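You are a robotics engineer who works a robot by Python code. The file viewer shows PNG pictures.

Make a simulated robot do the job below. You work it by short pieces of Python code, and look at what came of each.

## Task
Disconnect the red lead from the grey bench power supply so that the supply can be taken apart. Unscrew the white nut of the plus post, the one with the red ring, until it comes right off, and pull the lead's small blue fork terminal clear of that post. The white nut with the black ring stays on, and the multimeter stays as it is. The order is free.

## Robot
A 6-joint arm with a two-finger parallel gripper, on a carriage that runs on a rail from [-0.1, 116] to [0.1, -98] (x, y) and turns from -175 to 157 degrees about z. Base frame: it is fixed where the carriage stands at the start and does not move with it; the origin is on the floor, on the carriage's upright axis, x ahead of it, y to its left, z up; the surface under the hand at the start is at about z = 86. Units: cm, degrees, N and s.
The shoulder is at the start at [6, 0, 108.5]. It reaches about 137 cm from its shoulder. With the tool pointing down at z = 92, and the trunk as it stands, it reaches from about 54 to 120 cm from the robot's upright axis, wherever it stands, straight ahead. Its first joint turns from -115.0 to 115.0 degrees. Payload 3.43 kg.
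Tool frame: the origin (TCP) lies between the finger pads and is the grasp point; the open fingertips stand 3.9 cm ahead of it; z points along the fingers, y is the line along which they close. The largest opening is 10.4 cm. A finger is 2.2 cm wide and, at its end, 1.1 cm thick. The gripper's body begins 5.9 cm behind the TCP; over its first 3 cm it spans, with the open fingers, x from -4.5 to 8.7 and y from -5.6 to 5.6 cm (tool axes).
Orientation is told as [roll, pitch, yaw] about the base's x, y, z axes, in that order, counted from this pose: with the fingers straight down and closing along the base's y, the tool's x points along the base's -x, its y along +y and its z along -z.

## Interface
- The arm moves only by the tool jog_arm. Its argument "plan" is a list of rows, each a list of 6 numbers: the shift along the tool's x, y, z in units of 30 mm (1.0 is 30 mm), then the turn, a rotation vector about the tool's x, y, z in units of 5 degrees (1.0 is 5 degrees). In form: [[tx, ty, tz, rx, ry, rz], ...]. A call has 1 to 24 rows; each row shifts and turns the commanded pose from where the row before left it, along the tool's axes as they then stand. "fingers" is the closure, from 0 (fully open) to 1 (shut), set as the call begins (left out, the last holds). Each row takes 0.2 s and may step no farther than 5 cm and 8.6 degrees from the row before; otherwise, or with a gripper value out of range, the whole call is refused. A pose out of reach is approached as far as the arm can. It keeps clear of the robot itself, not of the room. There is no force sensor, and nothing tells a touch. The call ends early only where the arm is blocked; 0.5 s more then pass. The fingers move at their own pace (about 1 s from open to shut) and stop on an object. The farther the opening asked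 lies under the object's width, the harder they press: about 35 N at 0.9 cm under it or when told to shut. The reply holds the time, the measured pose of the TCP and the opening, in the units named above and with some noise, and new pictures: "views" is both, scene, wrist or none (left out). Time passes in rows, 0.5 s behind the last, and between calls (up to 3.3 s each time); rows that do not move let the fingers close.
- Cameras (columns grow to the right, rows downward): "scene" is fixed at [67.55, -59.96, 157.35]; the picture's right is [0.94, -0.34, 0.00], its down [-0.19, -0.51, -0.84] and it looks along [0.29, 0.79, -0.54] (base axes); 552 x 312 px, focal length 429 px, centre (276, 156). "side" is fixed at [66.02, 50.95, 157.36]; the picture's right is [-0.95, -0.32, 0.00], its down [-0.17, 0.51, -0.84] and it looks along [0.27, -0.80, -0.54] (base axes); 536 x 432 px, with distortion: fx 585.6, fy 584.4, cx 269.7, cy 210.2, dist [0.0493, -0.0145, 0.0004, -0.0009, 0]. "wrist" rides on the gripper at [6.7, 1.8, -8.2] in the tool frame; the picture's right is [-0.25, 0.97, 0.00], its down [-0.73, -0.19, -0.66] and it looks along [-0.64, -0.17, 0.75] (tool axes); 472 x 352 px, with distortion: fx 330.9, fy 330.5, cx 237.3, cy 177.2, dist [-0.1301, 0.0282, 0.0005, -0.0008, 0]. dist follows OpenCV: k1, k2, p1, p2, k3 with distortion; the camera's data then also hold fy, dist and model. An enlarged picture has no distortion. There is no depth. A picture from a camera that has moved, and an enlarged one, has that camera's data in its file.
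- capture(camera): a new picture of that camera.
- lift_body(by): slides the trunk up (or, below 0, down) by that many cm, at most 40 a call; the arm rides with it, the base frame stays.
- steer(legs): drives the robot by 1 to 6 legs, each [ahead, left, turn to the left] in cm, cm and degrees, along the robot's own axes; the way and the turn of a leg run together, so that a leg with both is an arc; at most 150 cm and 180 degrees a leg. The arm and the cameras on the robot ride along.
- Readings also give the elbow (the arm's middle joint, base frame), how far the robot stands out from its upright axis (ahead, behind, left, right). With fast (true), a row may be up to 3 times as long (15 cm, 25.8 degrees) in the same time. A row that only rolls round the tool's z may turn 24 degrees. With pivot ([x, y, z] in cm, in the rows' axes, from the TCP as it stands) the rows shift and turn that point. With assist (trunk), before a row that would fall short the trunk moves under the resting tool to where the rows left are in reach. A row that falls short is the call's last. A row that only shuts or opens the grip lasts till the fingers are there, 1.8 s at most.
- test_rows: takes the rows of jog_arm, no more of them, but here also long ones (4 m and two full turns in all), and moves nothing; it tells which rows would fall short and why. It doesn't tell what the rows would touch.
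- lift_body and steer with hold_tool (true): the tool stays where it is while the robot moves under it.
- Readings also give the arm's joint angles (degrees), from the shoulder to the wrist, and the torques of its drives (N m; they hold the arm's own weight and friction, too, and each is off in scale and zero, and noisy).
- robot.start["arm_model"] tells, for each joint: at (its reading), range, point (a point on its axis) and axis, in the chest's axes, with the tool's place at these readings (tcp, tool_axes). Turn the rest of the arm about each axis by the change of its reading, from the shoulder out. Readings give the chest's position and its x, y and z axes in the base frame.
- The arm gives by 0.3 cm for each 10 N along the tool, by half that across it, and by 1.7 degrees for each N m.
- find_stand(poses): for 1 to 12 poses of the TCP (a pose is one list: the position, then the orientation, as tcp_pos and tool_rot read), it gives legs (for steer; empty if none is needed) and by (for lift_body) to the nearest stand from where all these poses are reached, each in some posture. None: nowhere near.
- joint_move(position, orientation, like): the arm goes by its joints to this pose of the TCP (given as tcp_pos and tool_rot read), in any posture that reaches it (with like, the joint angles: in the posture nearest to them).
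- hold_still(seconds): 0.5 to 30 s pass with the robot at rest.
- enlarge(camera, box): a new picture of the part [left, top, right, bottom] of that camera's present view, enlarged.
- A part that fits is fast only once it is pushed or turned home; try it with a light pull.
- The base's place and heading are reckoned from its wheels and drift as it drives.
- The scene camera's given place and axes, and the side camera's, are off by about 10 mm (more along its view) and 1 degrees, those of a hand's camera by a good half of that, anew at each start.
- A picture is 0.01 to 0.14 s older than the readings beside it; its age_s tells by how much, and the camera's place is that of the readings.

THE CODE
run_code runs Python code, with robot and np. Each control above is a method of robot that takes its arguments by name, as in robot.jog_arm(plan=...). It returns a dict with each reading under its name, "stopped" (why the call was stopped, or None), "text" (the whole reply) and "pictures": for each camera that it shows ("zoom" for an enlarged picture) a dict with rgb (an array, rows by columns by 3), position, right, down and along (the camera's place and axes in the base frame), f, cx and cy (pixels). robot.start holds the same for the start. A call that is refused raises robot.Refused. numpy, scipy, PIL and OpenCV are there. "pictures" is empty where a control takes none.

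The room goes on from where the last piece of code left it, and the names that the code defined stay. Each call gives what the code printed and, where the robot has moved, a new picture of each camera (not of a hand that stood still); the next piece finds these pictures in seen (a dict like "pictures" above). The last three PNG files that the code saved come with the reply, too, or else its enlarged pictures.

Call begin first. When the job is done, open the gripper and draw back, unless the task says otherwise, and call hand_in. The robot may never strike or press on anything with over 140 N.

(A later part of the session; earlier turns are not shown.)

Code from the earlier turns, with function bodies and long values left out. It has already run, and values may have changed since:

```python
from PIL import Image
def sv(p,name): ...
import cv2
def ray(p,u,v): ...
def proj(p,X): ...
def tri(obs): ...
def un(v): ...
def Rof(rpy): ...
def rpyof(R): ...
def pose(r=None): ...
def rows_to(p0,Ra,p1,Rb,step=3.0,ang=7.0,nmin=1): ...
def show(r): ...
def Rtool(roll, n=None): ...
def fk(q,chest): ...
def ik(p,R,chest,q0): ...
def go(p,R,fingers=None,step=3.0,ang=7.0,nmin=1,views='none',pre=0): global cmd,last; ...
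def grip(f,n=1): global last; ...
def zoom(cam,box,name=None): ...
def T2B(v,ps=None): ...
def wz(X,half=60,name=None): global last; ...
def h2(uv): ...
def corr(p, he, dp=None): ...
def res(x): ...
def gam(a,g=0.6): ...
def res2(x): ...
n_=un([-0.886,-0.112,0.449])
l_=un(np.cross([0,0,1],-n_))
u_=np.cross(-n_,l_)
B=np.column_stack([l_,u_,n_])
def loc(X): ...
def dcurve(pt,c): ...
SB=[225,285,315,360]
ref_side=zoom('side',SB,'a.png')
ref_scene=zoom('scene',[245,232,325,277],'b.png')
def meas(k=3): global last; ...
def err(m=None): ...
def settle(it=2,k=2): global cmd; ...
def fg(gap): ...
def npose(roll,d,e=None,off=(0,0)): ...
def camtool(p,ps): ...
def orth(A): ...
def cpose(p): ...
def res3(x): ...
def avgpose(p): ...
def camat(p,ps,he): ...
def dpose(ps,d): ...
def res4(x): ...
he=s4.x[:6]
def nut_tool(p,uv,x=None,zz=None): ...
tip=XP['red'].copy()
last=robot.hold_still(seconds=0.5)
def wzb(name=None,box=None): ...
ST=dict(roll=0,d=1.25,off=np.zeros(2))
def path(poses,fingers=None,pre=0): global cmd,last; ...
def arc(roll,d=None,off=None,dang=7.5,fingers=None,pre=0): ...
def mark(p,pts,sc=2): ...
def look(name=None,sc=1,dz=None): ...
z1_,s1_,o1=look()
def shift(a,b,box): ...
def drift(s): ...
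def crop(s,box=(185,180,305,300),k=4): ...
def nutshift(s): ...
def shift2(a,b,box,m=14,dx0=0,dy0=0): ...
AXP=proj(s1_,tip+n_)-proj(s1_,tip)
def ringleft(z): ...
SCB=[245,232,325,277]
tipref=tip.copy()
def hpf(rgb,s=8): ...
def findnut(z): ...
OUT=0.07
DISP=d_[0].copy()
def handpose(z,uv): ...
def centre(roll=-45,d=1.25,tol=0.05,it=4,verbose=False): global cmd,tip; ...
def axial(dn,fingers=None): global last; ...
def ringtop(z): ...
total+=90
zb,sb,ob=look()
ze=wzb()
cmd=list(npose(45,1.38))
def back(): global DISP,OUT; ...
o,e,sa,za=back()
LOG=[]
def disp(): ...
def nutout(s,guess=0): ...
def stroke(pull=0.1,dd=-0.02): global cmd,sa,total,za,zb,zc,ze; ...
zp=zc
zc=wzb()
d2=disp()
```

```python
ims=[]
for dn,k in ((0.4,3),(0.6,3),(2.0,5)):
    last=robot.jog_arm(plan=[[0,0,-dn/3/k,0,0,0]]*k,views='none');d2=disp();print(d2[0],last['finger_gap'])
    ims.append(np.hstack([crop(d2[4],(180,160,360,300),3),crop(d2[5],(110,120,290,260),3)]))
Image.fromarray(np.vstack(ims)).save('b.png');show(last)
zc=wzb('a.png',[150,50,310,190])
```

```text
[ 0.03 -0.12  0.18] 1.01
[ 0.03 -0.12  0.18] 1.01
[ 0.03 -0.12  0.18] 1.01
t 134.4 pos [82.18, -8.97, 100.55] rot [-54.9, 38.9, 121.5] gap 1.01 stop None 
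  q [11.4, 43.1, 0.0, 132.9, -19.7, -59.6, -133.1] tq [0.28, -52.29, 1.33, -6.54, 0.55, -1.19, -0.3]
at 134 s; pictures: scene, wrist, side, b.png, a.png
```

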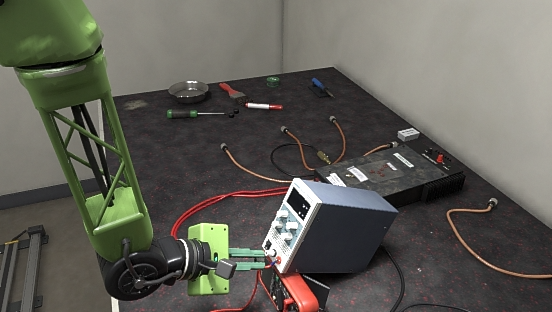

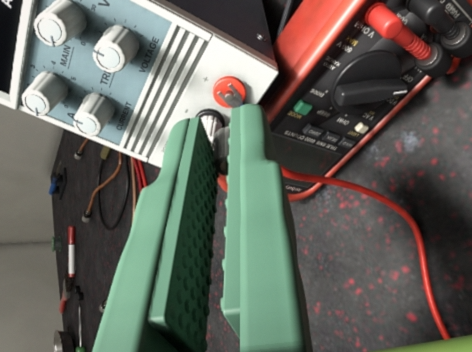

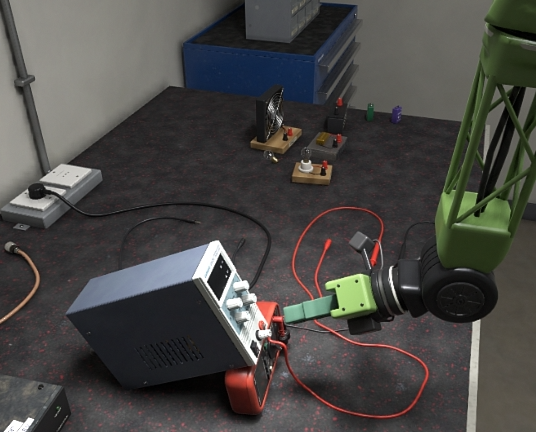

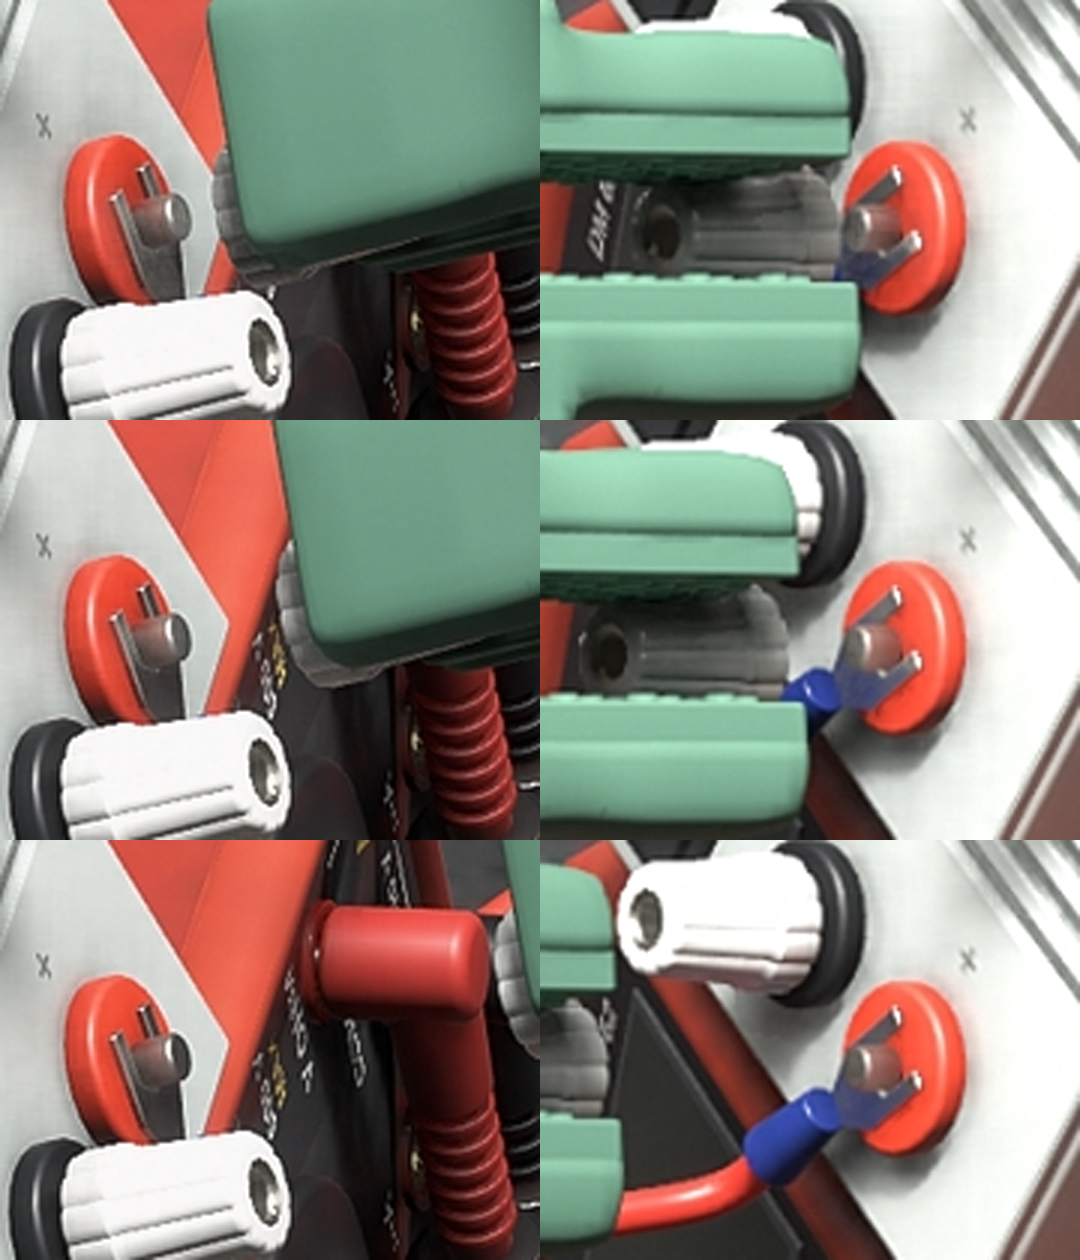

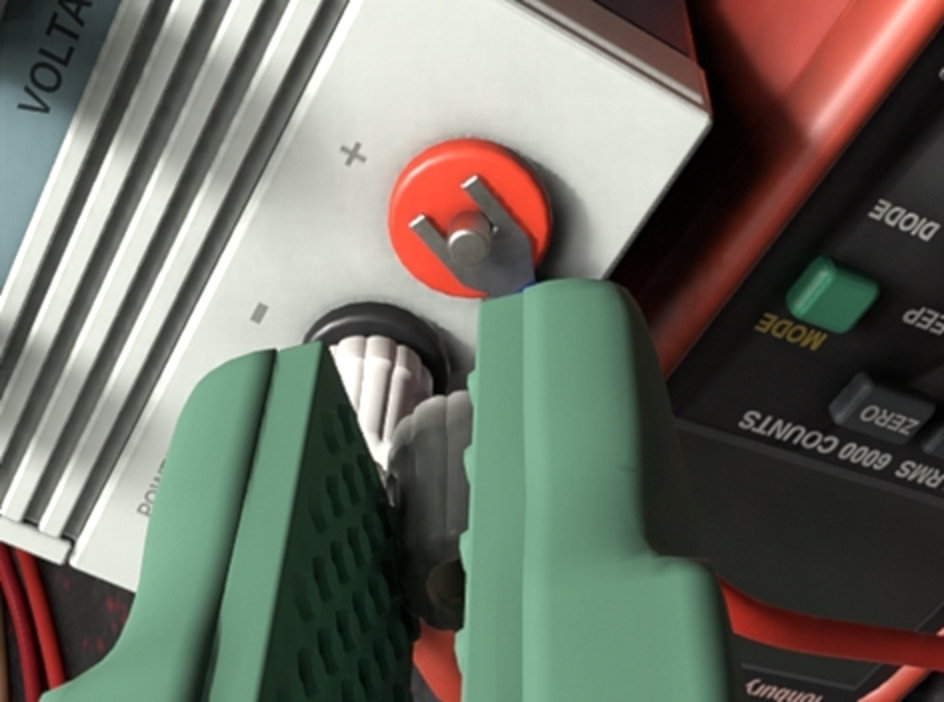

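```python
grip(fg(0.55),1);print(last['finger_gap'])
cmd=list(pose())
go(tip+10*n_+np.array([0,0,2]),Rtool(0),step=1.5,ang=6);show(last)
sd_=robot.capture(camera='side')['pictures']['side'];sc_=robot.capture(camera='scene')['pictures']['scene']
def onz(p,u,v,z=86):
    o,d=ray(p,u,v);return o+d*(z-o[2])/d[2]
print('red lead',[onz(sd_,*uv)[:2] for uv in [(305,385),(350,412),(410,410),(428,370),(400,348),(340,340),(315,318),(320,280),(328,243)]])
print('other red',[onz(sc_,*uv)[:2] for uv in [(181,262),(174,235),(200,208),(250,194),(290,187)]])
print('dish',onz(sc_,188,96),'edge',onz(sc_,105,200),onz(sd_,470,400))
print('mm',onz(sd_,245,414),onz(sd_,232,408))
for p,nm in ((sd_,'a.png'),(sc_,'b.png')):
    Image.fromarray(mark(p,[proj(p,(x,y,86)) for x in (70,80,90) for y in (0,10,20)],2)).save(nm)
```

```text
1.01
t 136.8 pos [77.31, -9.23, 104.74] rot [-63.5, 0.2, 97.0] gap 1.01 stop None 
  q [12.6, 38.0, 0.0, 138.6, -20.2, -60.3, -88.9] tq [-0.22, -47.75, 1.61, -4.36, 0.67, -1.23, -0.16]
red lead [array([80.69, -9.13]), array([73.11, -6.48]), array([64.88, -9.71]), array([ 63.17, -18.33]), array([ 67.99, -21.61]), array([ 77.73, -20.17]), array([ 83.06, -23.95]), array([ 84.86, -34.34]), array([ 86.33, -46.55])]
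other red [array([70.77, 10.13]), array([70.65, 19.3 ]), array([78.5 , 27.04]), array([92.34, 28.2 ]), array([103.61,  27.4 ])]
dish [87.91 95.76 86.  ] edge [55.59 38.91 86.  ] [ 56.69 -14.47  86.  ]
mm [87.52 -1.2  86.  ] [89.71 -1.58 86.  ]
at 137 s; pictures: scene, wrist, side, a.png, b.png
```

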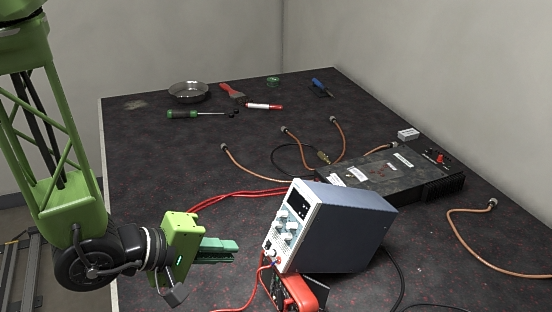

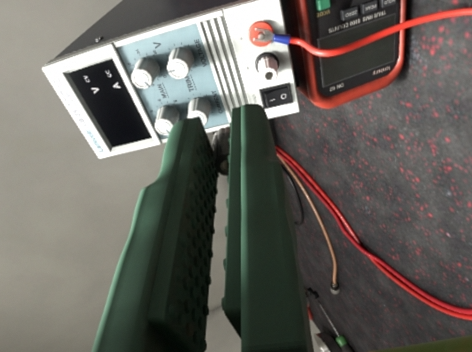

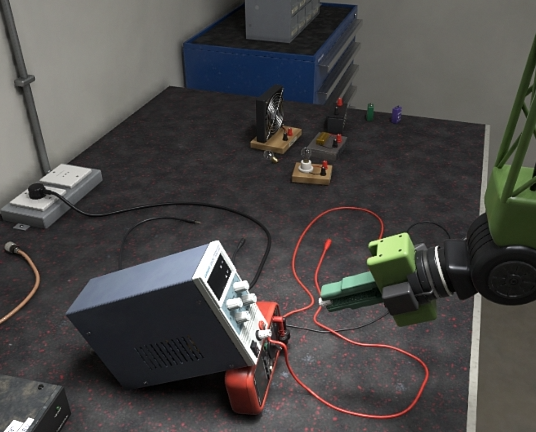

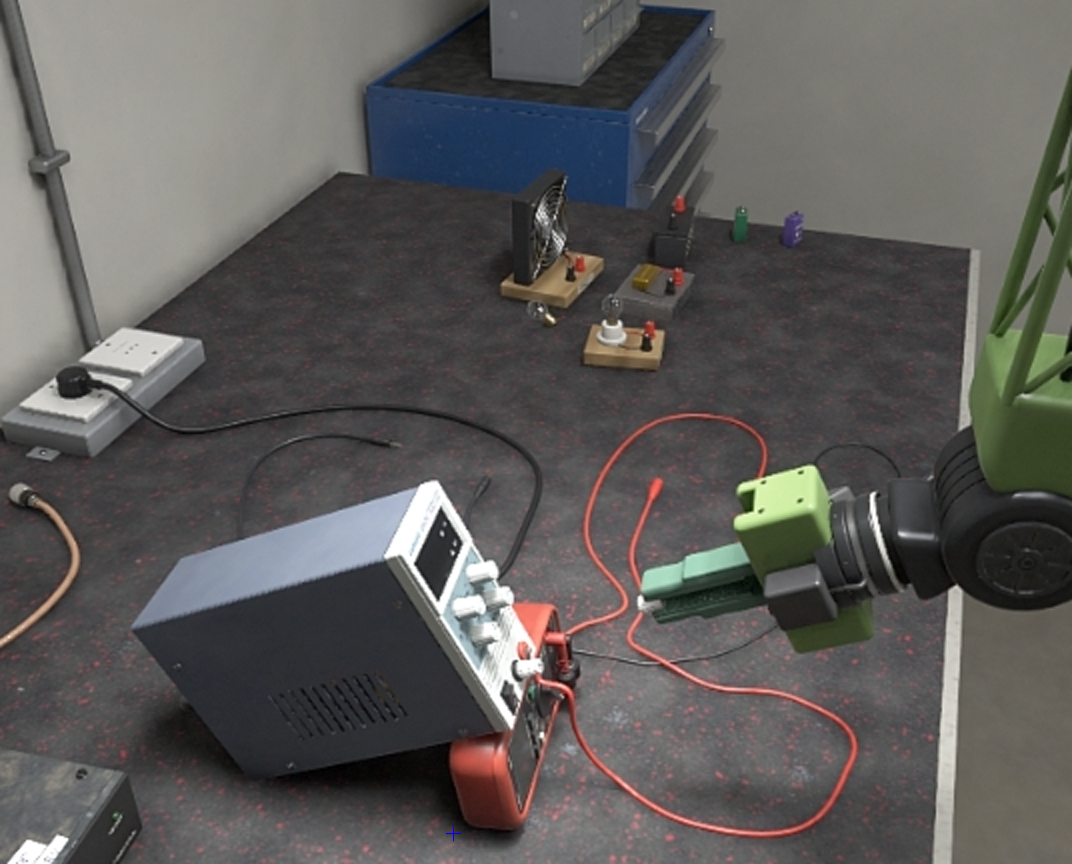

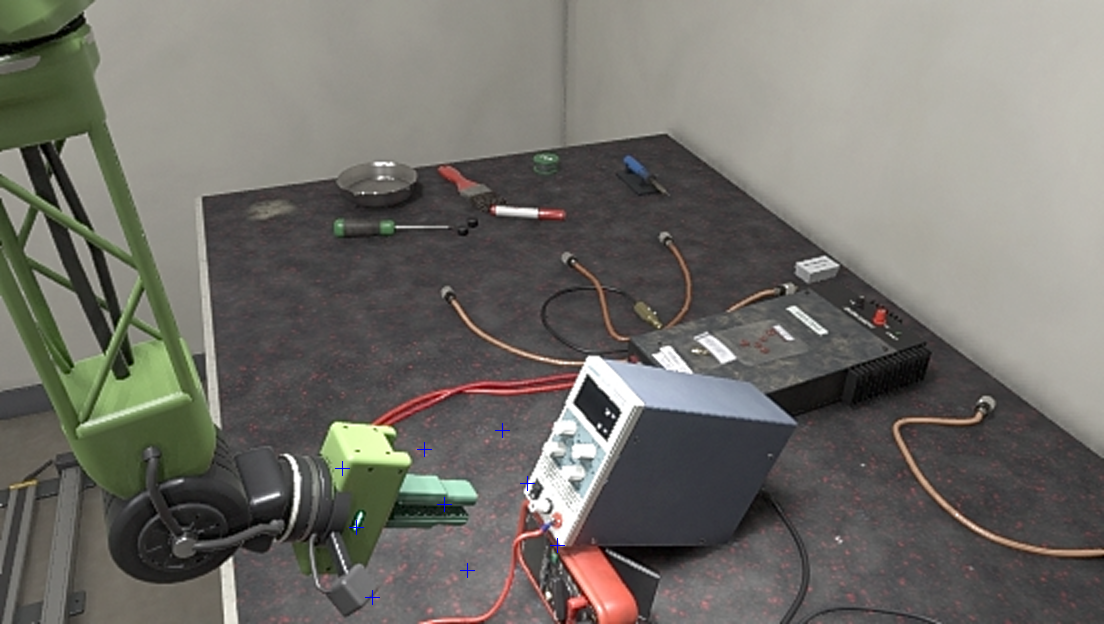

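```python
go([75,-9.3,130],Rtool(0),step=3);show(last)
pd=np.array([80,13,125.]);Rd=Rof([0,0,0])
q,c=ik(pd,Rd,np.array(last['chest position']),[-9,25,0,100,0,55,9]);print(q,c)
last=robot.joint_move(position=pd.tolist(),orientation=[0,0,0],like=q.tolist());show(last)
cmd=list(pose())
go([82,13,100],Rd,step=3);show(last)
TA=robot.capture(camera='wrist')['pictures']['wrist'];TA['pose']=pose()
zc=wzb('a.png',[170,90,290,190])
```

```text
t 139.0 pos [75.35, -9.16, 129.88] rot [-63.5, 0.2, 97.1] gap 1.01 stop None 
  q [12.9, 13.9, 0.0, 130.7, -35.4, -31.6, -68.3] tq [0.29, -31.98, 2.17, -12.82, 0.92, -1.28, -0.15]
[-9.92 26.03  0.   98.18  0.   55.79  9.92] 2.590214109166389e-25
Traceback (most recent call last):
  File "code35", line 4, in <module>
    last=robot.joint_move(position=pd.tolist(),orientation=[0,0,0],like=q.tolist());show(last)
Refused: it found no way there; nothing moved
at 139 s; pictures: scene, wrist, side
```

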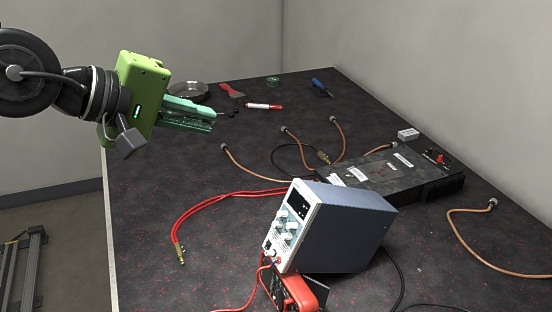

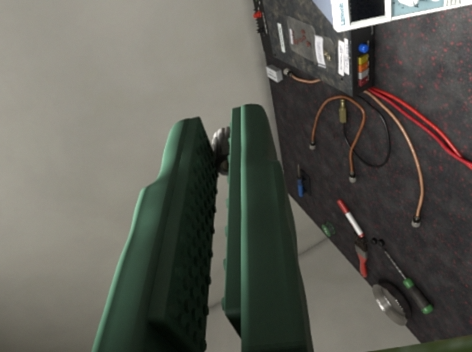

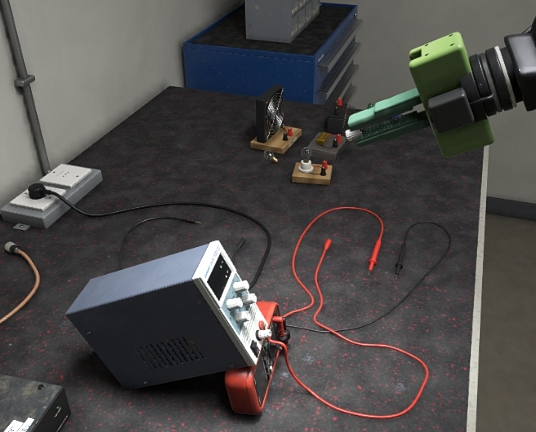

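```python
go([75,-9.3,132],Rtool(0),step=3)
last=robot.joint_move(position=[81,-4.9,136.4],orientation=[0,0,0],like=[3.7,22.4,0,89.1,0,68.5,-3.7]);show(last)
cmd=list(pose())
go([80,13,125],Rd,step=3)
go([82,13,100],Rd,step=3);show(last)
TA=robot.capture(camera='wrist')['pictures']['wrist'];TA['pose']=pose()
zc=wzb('a.png',[170,90,290,190])
```

```text
Traceback (most recent call last):
  File "code36", line 2, in <module>
    last=robot.joint_move(position=[81,-4.9,136.4],orientation=[0,0,0],like=[3.7,22.4,0,89.1,0,68.5,-3.7]);show(last)
Refused: it found no way there; nothing moved
at 140 s; pictures: scene, wrist, side
```

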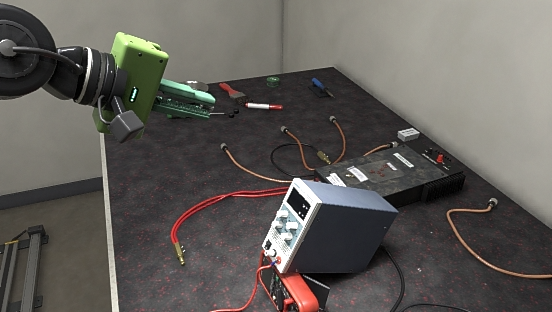

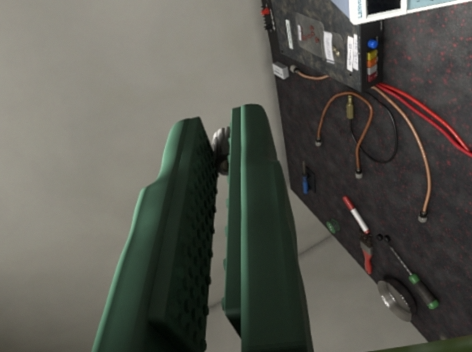

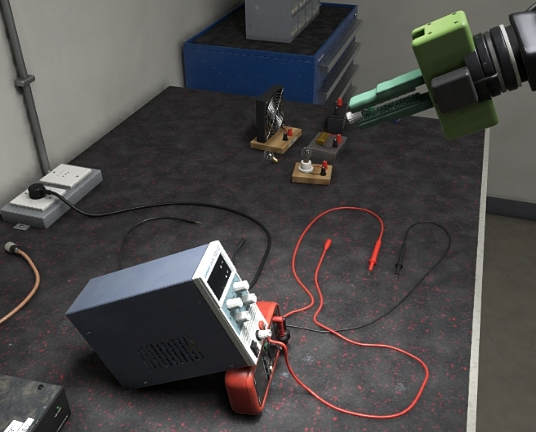

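```python
ch=np.array(last['chest position']);q0=np.array(last['joint angles'])
def jposes(qs,dq=5.5):
    out=[]
    for a,b in zip(qs[:-1],qs[1:]):
        a=np.array(a,float);b=np.array(b,float);k=int(np.ceil(np.abs(b-a).max()/dq))
        out+=[fk(a+(b-a)*t,ch) for t in np.arange(1,k+1)/k]
    return [(p,orth(R)) for p,R in out]
def rowsof(poses):
    rows=[];c=list(cmd)
    for p,R in poses: rows+=rows_to(c[0],c[1],p,R,3,8.4);c=[p,R]
    return rows
qa=[-9,13,0,128,0,-25,0];qb=[-9.9,24,0,96,0,60,0]
cmd=list(pose())
P1=jposes([q0,qa]);P2=jposes([qa,qb])
print([p.round(0).tolist() for p,R in P1+P2])
r1=rowsof(P1);print(len(r1),robot.test_rows(plan=r1[:24])['text'])
```

```text
[[76.0, -7.0, 132.0], [76.0, -6.0, 132.0], [76.0, -4.0, 132.0], [77.0, -3.0, 133.0], [77.0, -1.0, 133.0], [77.0, 1.0, 133.0], [77.0, 3.0, 133.0], [77.0, 4.0, 133.0], [77.0, 6.0, 133.0], [77.0, 8.0, 133.0], [77.0, 10.0, 133.0], [77.0, 11.0, 132.0], [78.0, 12.0, 132.0], [78.0, 12.0, 131.0], [79.0, 12.0, 130.0], [80.0, 12.0, 130.0], [80.0, 12.0, 129.0], [80.0, 12.0, 129.0], [80.0, 12.0, 128.0], [81.0, 12.0, 128.0], [81.0, 13.0, 128.0], [81.0, 13.0, 128.0], [81.0, 13.0, 128.0], [80.0, 13.0, 128.0], [80.0, 13.0, 128.0], [80.0, 13.0, 128.0], [80.0, 13.0, 129.0], [79.0, 13.0, 129.0]]
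12 every row is in reach
at 140 s; pictures: scene, wrist, side
```

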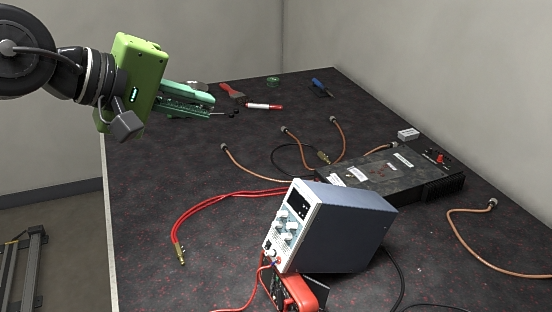

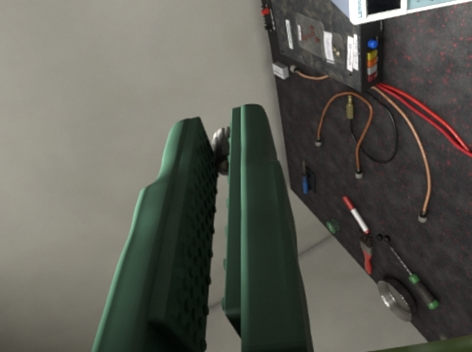

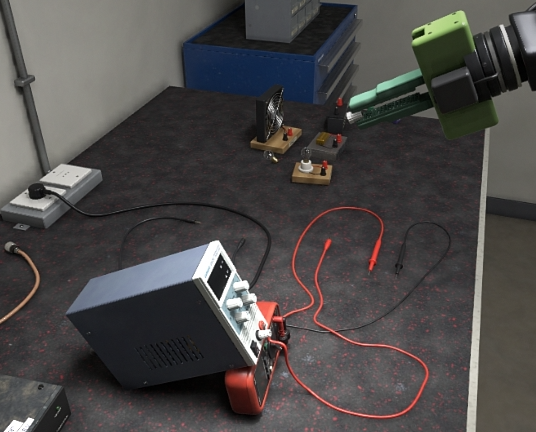

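```python
path(P1);show(last)
r2=rowsof(P2);t=robot.test_rows(plan=r2)['text'];print(len(r2),t)
if 'every row' in t:
    path(P2);show(last)
```

```text
t 142.5 pos [76.95, 11.27, 132.38] rot [-0.2, -64.1, 9.1] gap 1.01 stop None 
  q [-9.2, 13.0, 0.0, 128.2, 0.7, -25.3, -0.6] tq [0.61, -32.35, 2.4, -13.7, 0.55, -1.4, -0.22]
16 every row is in reach
t 146.2 pos [79.43, 12.75, 129.17] rot [0.1, 0.1, 9.9] gap 1.01 stop None 
  q [-9.9, 24.1, 0.0, 95.8, 0.0, 60.3, 0.0] tq [-1.68, -44.35, 0.71, -15.66, 0.47, 0.18, -0.06]
at 146 s; pictures: scene, wrist, side
```

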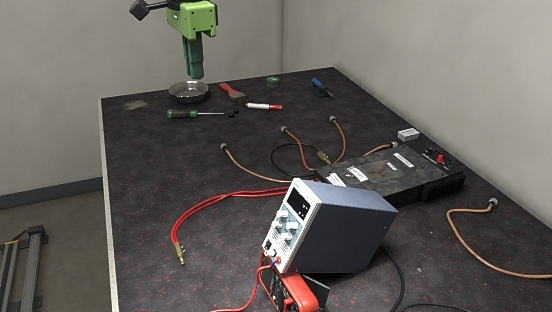

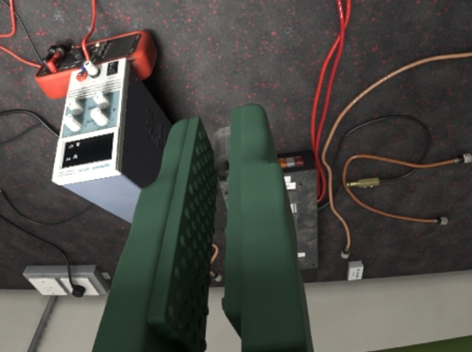

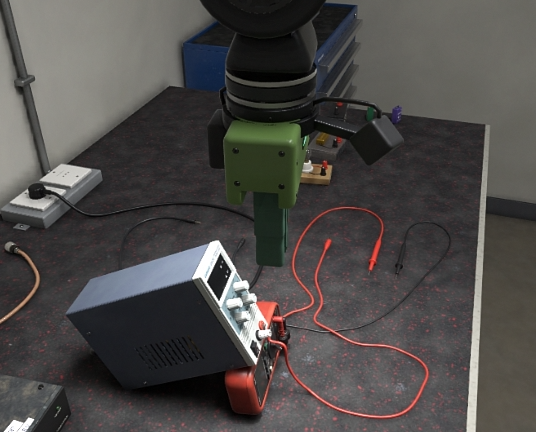

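```python
cmd=list(pose());Rd=Rof([0,0,-95])
go([81,13,120],Rd,step=3,ang=8)
go([81,15,98],Rd,step=3);show(last)
def cap():
    p=robot.capture(camera='wrist')['pictures']['wrist'];p['pose']=pose();return p
TA=cap()
go([81,11.5,93],Rd,step=2);TB=cap();show(last)
def tableh(A,Bp,zs=np.arange(84,88.5,0.05)):
    a=camat(A,avgpose(A),he);b=camat(Bp,avgpose(Bp),he)
    def feat(p):
        r=p['rgb'].astype(np.float32);f=r[...,0]-r[...,1];return cv2.GaussianBlur(f,(0,0),1)-cv2.GaussianBlur(f,(0,0),6)
    fa,fb=feat(A),feat(Bp)
    def pr(p,X):
        d=X-p['position'];w=d@p['along'];x=d@p['right']/w;y=d@p['down']/w;k1,k2,p1,p2,k3=p['dist'];r=x*x+y*y;s=1+k1*r+k2*r*r
        return np.stack([x*s*p['f']+p['cx'],y*s*p['fy']+p['cy']],-1).astype(np.float32)
    out=[]
    for (cx,cy) in [(78,10),(85,10),(81,12.5)]:
        best=[]
        for z_ in zs:
            xs,ys=np.meshgrid(np.arange(-2.5,2.5,.05)+cx,np.arange(-2.5,2.5,.05)+cy);X=np.stack([xs,ys,np.full_like(xs,z_)],-1)
            ia=cv2.remap(fa,pr(a,X),None,cv2.INTER_LINEAR);ib=cv2.remap(fb,pr(b,X),None,cv2.INTER_LINEAR)
            best.append(np.corrcoef(ia.ravel(),ib.ravel())[0,1])
        j=np.nanargmax(best);out.append((round(zs[j],2),round(best[j],2)))
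    return out
print(tableh(TA,TB))
sv(TA,'a.png');zoom('scene',[190,205,280,275],'b.png');
```

```text
t 151.4 pos [80.91, 14.98, 98.08] rot [0.0, -0.3, -94.6] gap 1.01 stop None 
  q [-11.4, 41.7, 0.0, 108.2, -0.5, 30.4, 106.5] tq [-1.12, -53.89, 1.99, -11.42, 0.47, -0.2, -0.27]
t 152.6 pos [80.71, 11.61, 93.26] rot [-0.1, -0.3, -94.6] gap 1.01 stop None 
  q [-8.8, 44.8, 0.0, 109.8, -0.5, 25.6, 104.0] tq [0.16, -57.23, 2.59, -10.04, 0.43, 0.05, -0.36]
[(np.float64(86.25), np.float64(0.46)), (np.float64(86.2), np.float64(0.79)), (np.float64(87.05), np.float64(0.88))]
at 153 s; pictures: scene, wrist, side, a.png, b.png
```

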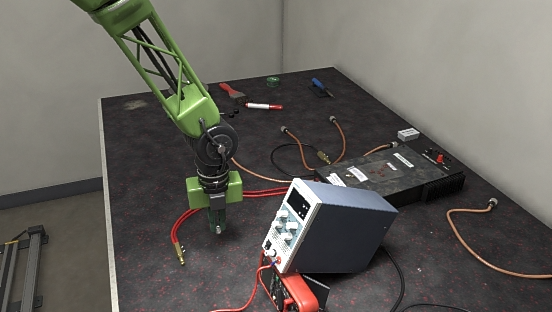

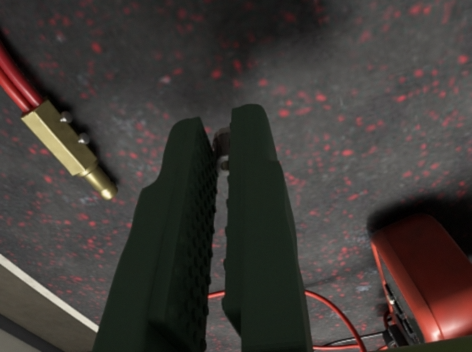

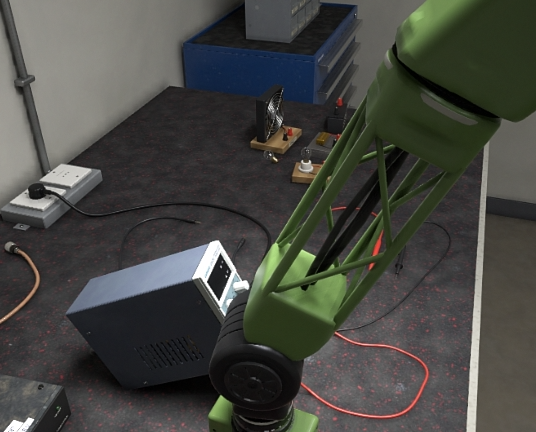

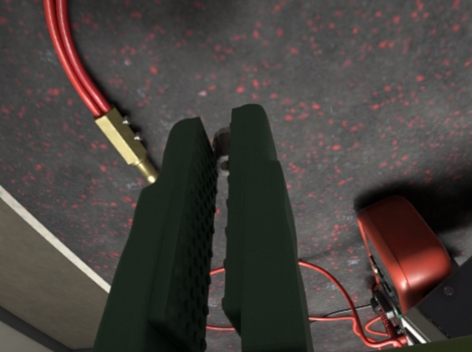

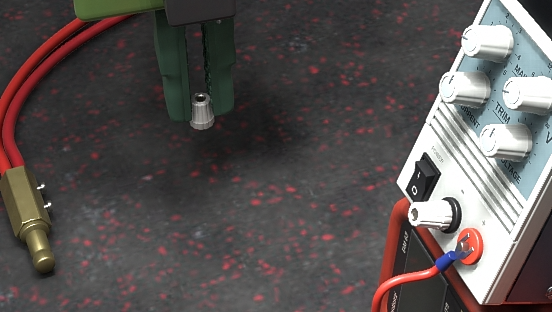

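```python
go([79,11.5,90.3],Rd,step=1.5);TA=cap()
go([82,11.5,90.3],Rd,step=1.5);TB=cap();print(tableh(TA,TB));show(last)
NB=[200,215,260,265]
s_prev=zoom('scene',NB);ims=[s_prev['rgb']]
cmd=list(pose());p0=cmd[0].copy()
for zt in (89.6,89.3):
    go([p0[0],p0[1],zt],Rd,step=0.3);s=zoom('scene',NB);print(last['tcp_pos'],cpose(cap())[0],last['joint torques']);ims.append(s['rgb'])
Image.fromarray(np.vstack(ims)).save('b.png')
```

```text
[(np.float64(85.65), np.float64(0.5)), (np.float64(85.85), np.float64(0.74)), (np.float64(85.9), np.float64(0.66))]
t 154.4 pos [81.85, 11.56, 90.48] rot [-0.1, -0.3, -94.6] gap 1.01 stop None 
  q [-8.8, 47.2, 0.0, 108.7, -0.6, 24.4, 104.0] tq [0.95, -57.66, 1.36, -9.35, 0.34, 0.11, -0.21]
[81.96, 11.42, 89.5] [81.83 11.37 89.62] [-0.31, -59.51, 0.06, -8.52, 0.45, 0.13, -0.14]
[81.84, 11.5, 89.24] [81.85 11.49 89.19] [0.27, -58.86, 1.58, -8.1, 0.61, -0.03, -0.13]
at 156 s; pictures: scene, wrist, side, b.png
```

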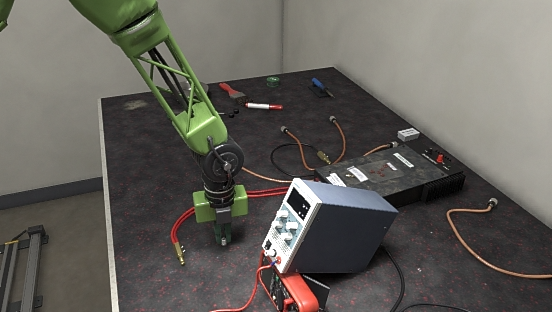

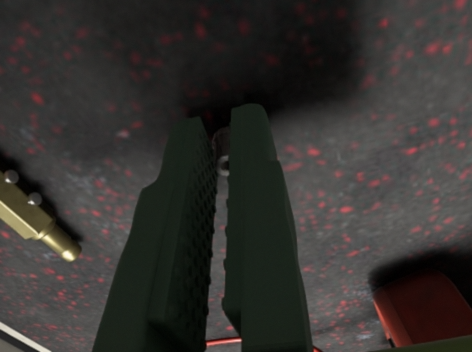

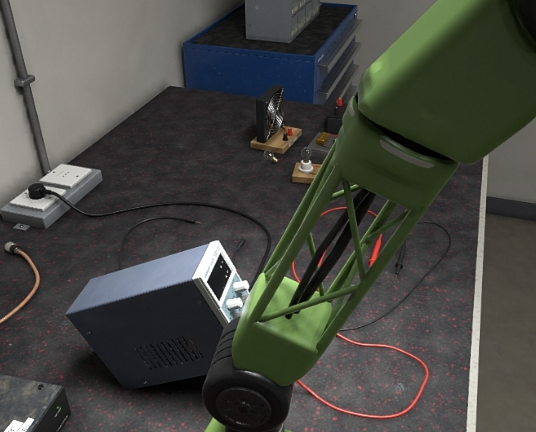

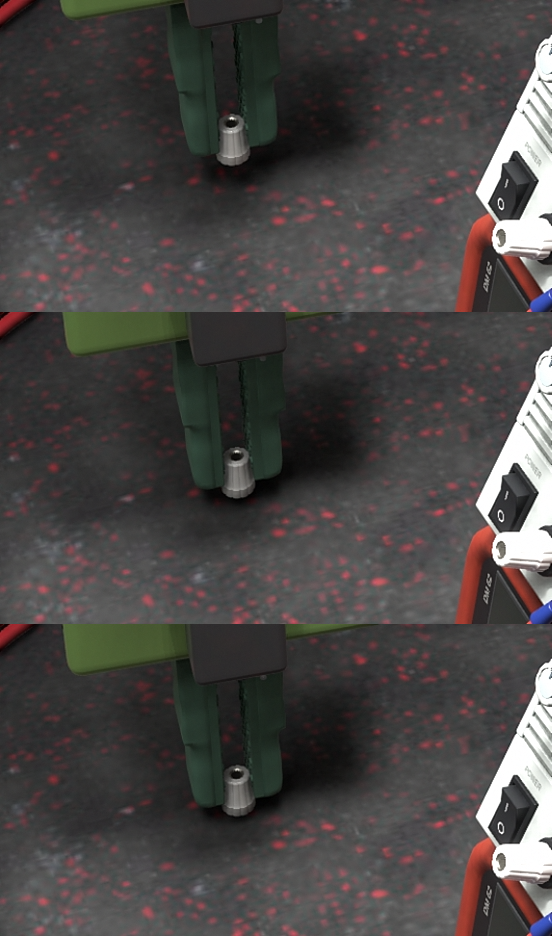

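```python
s_prev=zoom('scene',NB);s_first=s_prev;yp=0;stall=0
for i in range(7):
    axial(-0.15);s=zoom('scene',NB);sh=shift2(s_first,s,(220,138,258,196),m=30);fs=shift2(s_first,s,(170,40,290,110),m=30)
    print(last['tcp_pos'],sh,fs,last['joint torques'][1:4:2])
    if sh[1]-yp<1.0:
        stall+=1
        if stall>=2: break
    else: stall=0
    yp=sh[1]
sv(s,'b.png')
```

```text
[82.03, 11.6, 88.94] [0.54 2.58 0.97] [0.75 2.69 0.93] [-58.8, -8.21]
[81.89, 11.49, 88.94] [-0.07  7.81  0.98] [0.04 8.46 0.83] [-60.6, -9.01]
[81.82, 11.39, 88.86] [-0.13  9.15  0.97] [-0.02  9.92  0.9 ] [-56.59, -8.38]
[81.82, 11.39, 88.86] [-0.18  9.42  0.95] [-0.12 10.14  0.92] [-54.23, -8.36]
[81.82, 11.39, 88.85] [-0.18  9.49  0.95] [-0.19 10.14  0.91] [-52.35, -7.53]
at 158 s; pictures: scene, wrist, side, b.png
```

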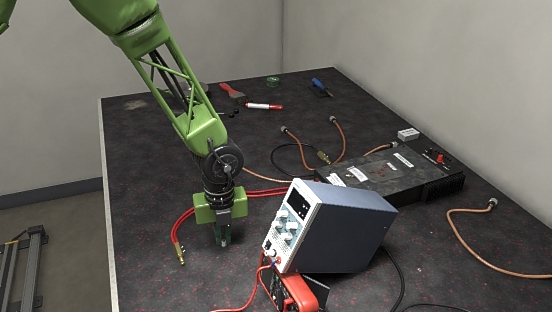

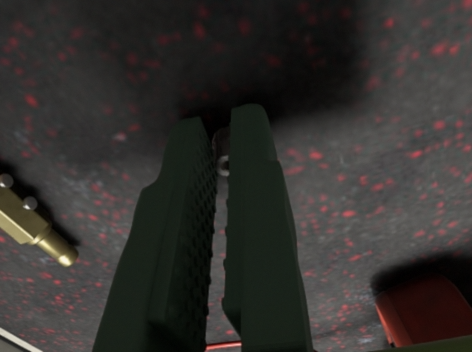

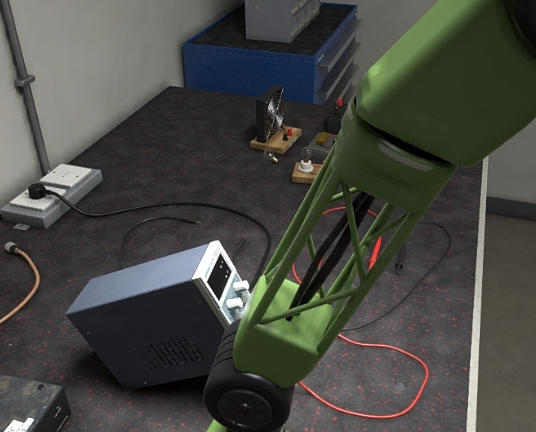

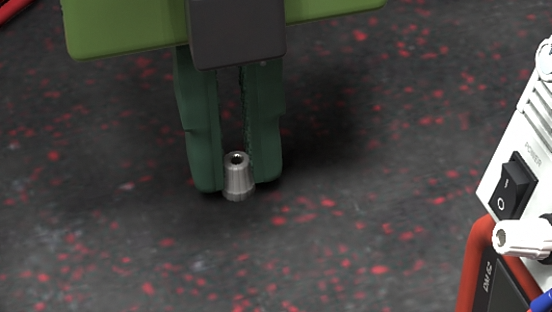

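```python
axial(0.27);print(last['tcp_pos'],last['joint torques'][1])
grip(fg(1.9),2);s1=zoom('scene',NB)
last=robot.jog_arm(plan=[[0,0,-0.2,0,0,0]]*4+[[0,0,-0.8,0,0,0]]*3,views='none');show(last)
s2=zoom('scene',NB);Image.fromarray(np.vstack([s1['rgb'],s2['rgb']])).save('b.png')
```

```text
[81.83, 11.39, 88.86] -57.13
t 161.1 pos [81.87, 11.53, 98.41] rot [0.0, 0.2, -95.2] gap 1.93 stop None 
  q [-8.6, 41.6, 0.0, 107.8, 0.3, 30.6, 103.5] tq [0.42, -57.0, 0.83, -11.87, 0.34, 0.24, -0.04]
at 161 s; pictures: scene, wrist, side, b.png
```

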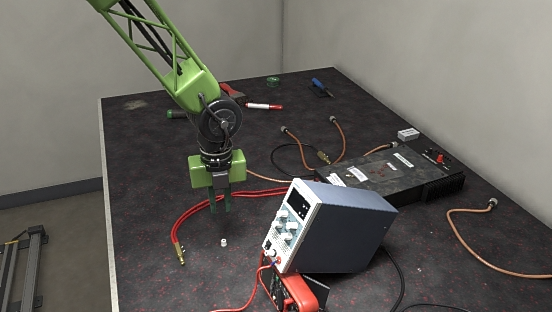

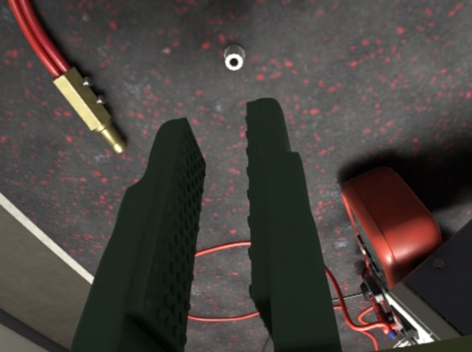

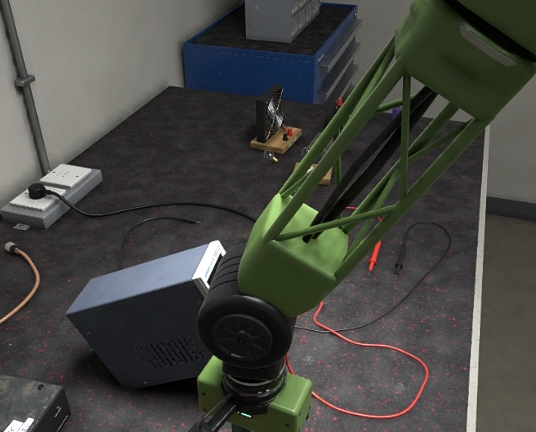

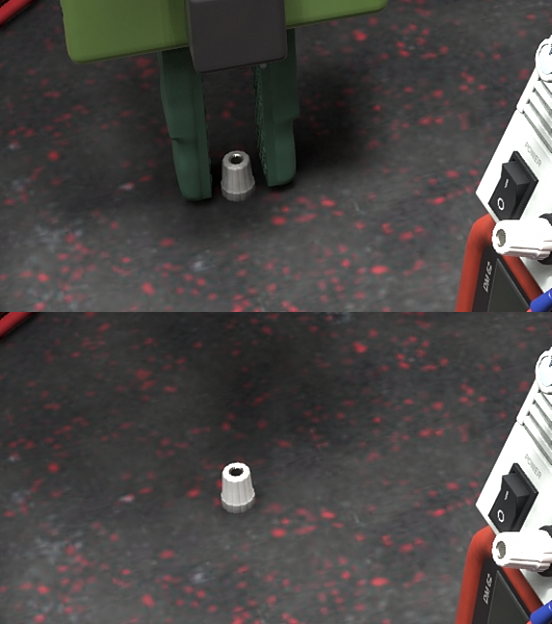

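```python
cmd=list(pose())
go([81,13,120],Rd,step=3)
pb=fk(qb,ch);go(pb[0],orth(pb[1]),step=3,ang=8);show(last)
Pr=jposes([qb,qa]);t=robot.test_rows(plan=rowsof(Pr))['text'];print(t)
assert 'every row' in t
path(Pr);show(last)
assert abs(last['joint angles'][4])<20
path(jposes([qa,q0]));show(last)
cmd=list(pose())
post=tipref+B@DISP   # where the nut's tip was
go(post+11*n_-1.5*u_,Rtool(0),fingers=0.3);show(last)
ctr=post-2*u_+0.8*l_-1.5*n_
U=[wz(ctr,70,'a.png')]
go(post+9*n_-1.0*u_,Rtool(70),ang=8);U.append(wz(ctr,70,'b.png'))
go(post+9*n_-1.5*u_,Rtool(-60),ang=8)
go(post+9*n_-1.5*u_,Rtool(-170),ang=8);U.append(wz(ctr,70,'c.png'));show(last)
```

```text
t 166.3 pos [79.41, 12.93, 129.2] rot [-0.1, -0.1, 9.8] gap 1.93 stop None 
  q [-10.0, 24.0, 0.0, 96.0, -0.1, 59.9, 0.3] tq [-0.3, -44.44, 1.23, -15.54, 0.4, 0.09, -0.22]
every row is in reach
t 169.9 pos [76.9, 11.28, 132.31] rot [-0.2, -63.8, 9.0] gap 1.93 stop None 
  q [-9.2, 13.0, 0.0, 128.1, 1.2, -24.9, -1.0] tq [-0.9, -32.08, 2.19, -13.3, 0.5, -1.01, -0.04]
t 172.8 pos [74.94, -9.07, 131.99] rot [-63.4, 0.4, 97.1] gap 1.93 stop None 
  q [12.8, 12.2, 0.0, 129.6, -38.1, -29.3, -65.1] tq [-1.82, -29.44, 2.64, -13.4, 0.64, -1.02, -0.18]
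t 175.4 pos [75.92, -9.21, 101.72] rot [-63.7, -0.1, 96.9] gap 7.28 stop None 
  q [12.8, 41.1, 0.0, 140.6, -19.6, -65.3, -90.5] tq [-1.2, -48.05, 0.02, -4.25, 0.54, -0.94, -0.15]
t 184.7 pos [77.65, -9.11, 101.05] rot [63.2, -8.8, -78.5] gap 7.28 stop None 
  q [12.3, 42.1, 0.0, 138.6, -19.3, -64.2, 79.9] tq [-0.61, -49.79, 1.78, -4.22, 0.48, -1.41, -0.21]
at 185 s; pictures: scene, wrist, side, a.png, b.png, c.png
```

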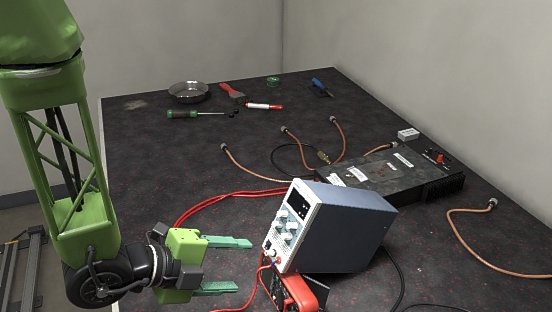

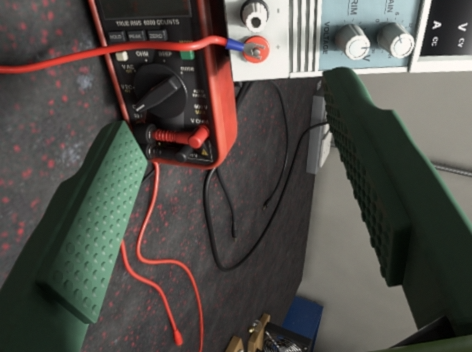

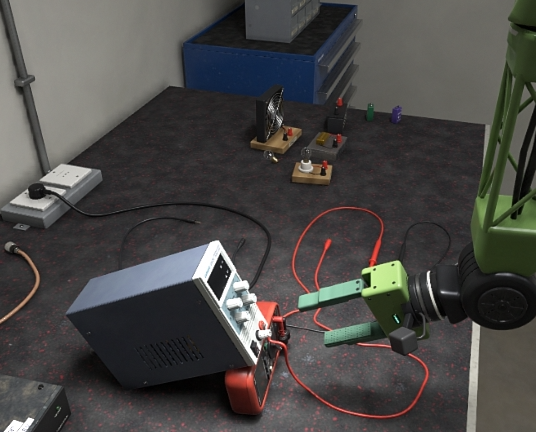

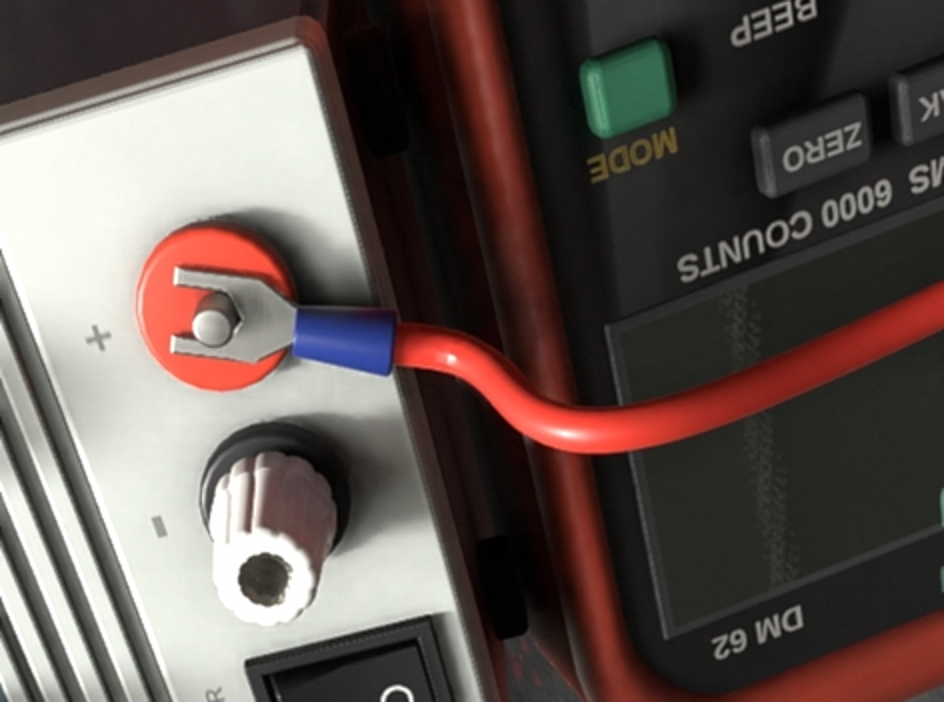

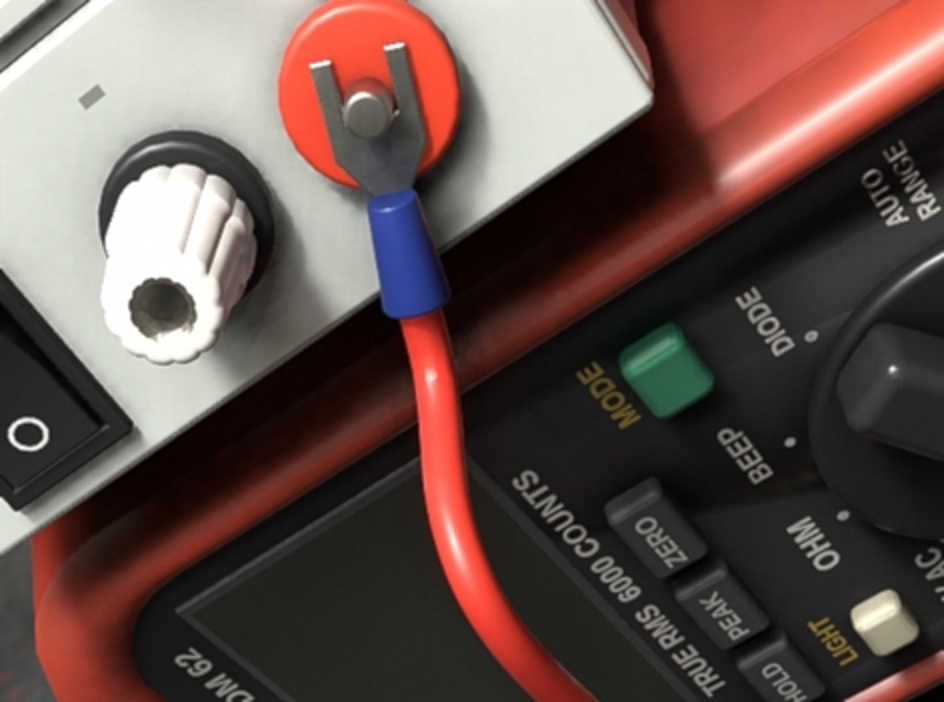

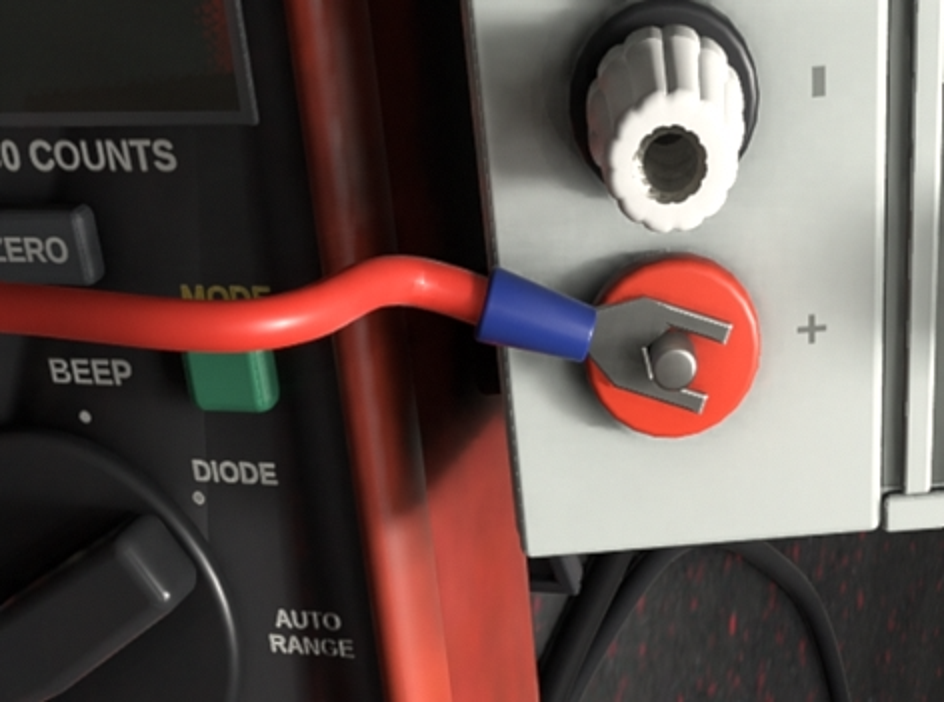

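```python
tip=post.copy()
UC=[camat(p,avgpose(p),he) for p in U]
FP=dict(stud=[(213,327),(365,115),(675,368)],blk=[(265,580),(162,309),(672,164)],
 s_in=[(297,333),(393,203),(592,332)],s_out=[(394,342),(417,305),(487,304)],
 pr1=[(175,275),(395,47),(703,403)],pr2=[(172,344),(320,65),(730,334)],
 mode=[(625,92),(664,374),(230,378)],zero=[(822,147),(657,541),(30,250)],
 lcd1=[(607,326),None,(257,124)],lcd2=[(667,637),(178,610),None],bfm=[(305,46),(650,101),(528,555)],
 dot1=[None,(811,336),(199,497)],dot2=[None,(790,442),(85,416)],minus=[(158,526),(91,97),(819,81)])
FX={}
for k,o in FP.items():
    X,r=tri([(UC[i],*h2(uv)) for i,uv in enumerate(o) if uv]);FX[k]=X;print(k,loc(X),r,X)
cur={0:[(394,342),(440,348),(475,365),(505,398),(545,422),(600,430),(680,415),(800,368),(940,310)],2:[(487,304),(440,288),(400,281),(360,293),(310,315),(250,324),(150,318),(0,309)]}
for uv in [(420,318),(432,370),(440,430),(444,500),(462,570),(500,640),(545,690)]:
    o,d=ray(UC[1],*h2(uv));ts=np.arange(10,25,.02)
    e=[sum(dcurve(proj(UC[i],o+t*d),c)**2 for i,c in cur.items()) for t in ts];j=np.argmin(e);print(loc(o+ts[j]*d),round(e[j],1))
```

```text
stud [ 0.04  0.01 -1.37] [0.04, 0.02, 0.02] [87.4  -7.98 97.67]
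blk [ 2.01  0.04 -0.09] [0.04, 0.02, 0.02] [86.04 -6.17 98.27]
s_in [ 0.34 -0.71 -1.52] [0.04, 0.03, 0.05] [87.19 -7.7  96.96]
s_out [ 0.67 -1.56 -1.52] [0.05, 0.01, 0.04] [86.76 -7.42 96.2 ]
pr1 [-0.41  0.24 -1.67] [0.02, 0.01, 0.02] [87.83 -8.38 97.74]
pr2 [ 0.17  0.49 -1.65] [0.03, 0.01, 0.03] [87.85 -7.79 97.97]
mode [-0.4  -4.15 -3.43] [0.02, 0.04, 0.03] [87.43 -8.42 93.03]
zero [ 0.76 -5.94 -4.02] [0.03, 0.04, 0.03] [87.01 -7.3  91.16]
lcd1 [ 1.75 -3.54 -3.5 ] [0.02, 0.02] [87.51 -6.24 93.55]
lcd2 [ 5.45 -3.51 -3.77] [0.02, 0.02] [87.29 -2.53 93.45]
bfm [-1.84 -1.45 -2.08] [0.02, 0.02, 0.01] [87.63 -9.85 96.05]
dot1 [-1.73 -4.8  -3.86] [0.01, 0.01] [87.7  -9.72 92.25]
dot2 [-0.94 -5.85 -4.23] [0.02, 0.02] [87.45 -8.96 91.15]
minus [ 2.    1.31 -2.02] [0.02, 0.01, 0.01] [88.32 -5.89 98.55]
[ 0.72 -1.66 -1.51] 0.7
[ 0.89 -2.08 -1.45] 0.4
[ 1.03 -2.41 -0.99] 0.2
[ 1.17 -2.68 -0.26] 4.6
[ 1.27 -3.1   0.25] 10.3
[ 1.37 -3.82  0.32] 7.3
[ 1.4  -4.58  0.11] 6.6
at 185 s; pictures: none, as the robot has not moved
```

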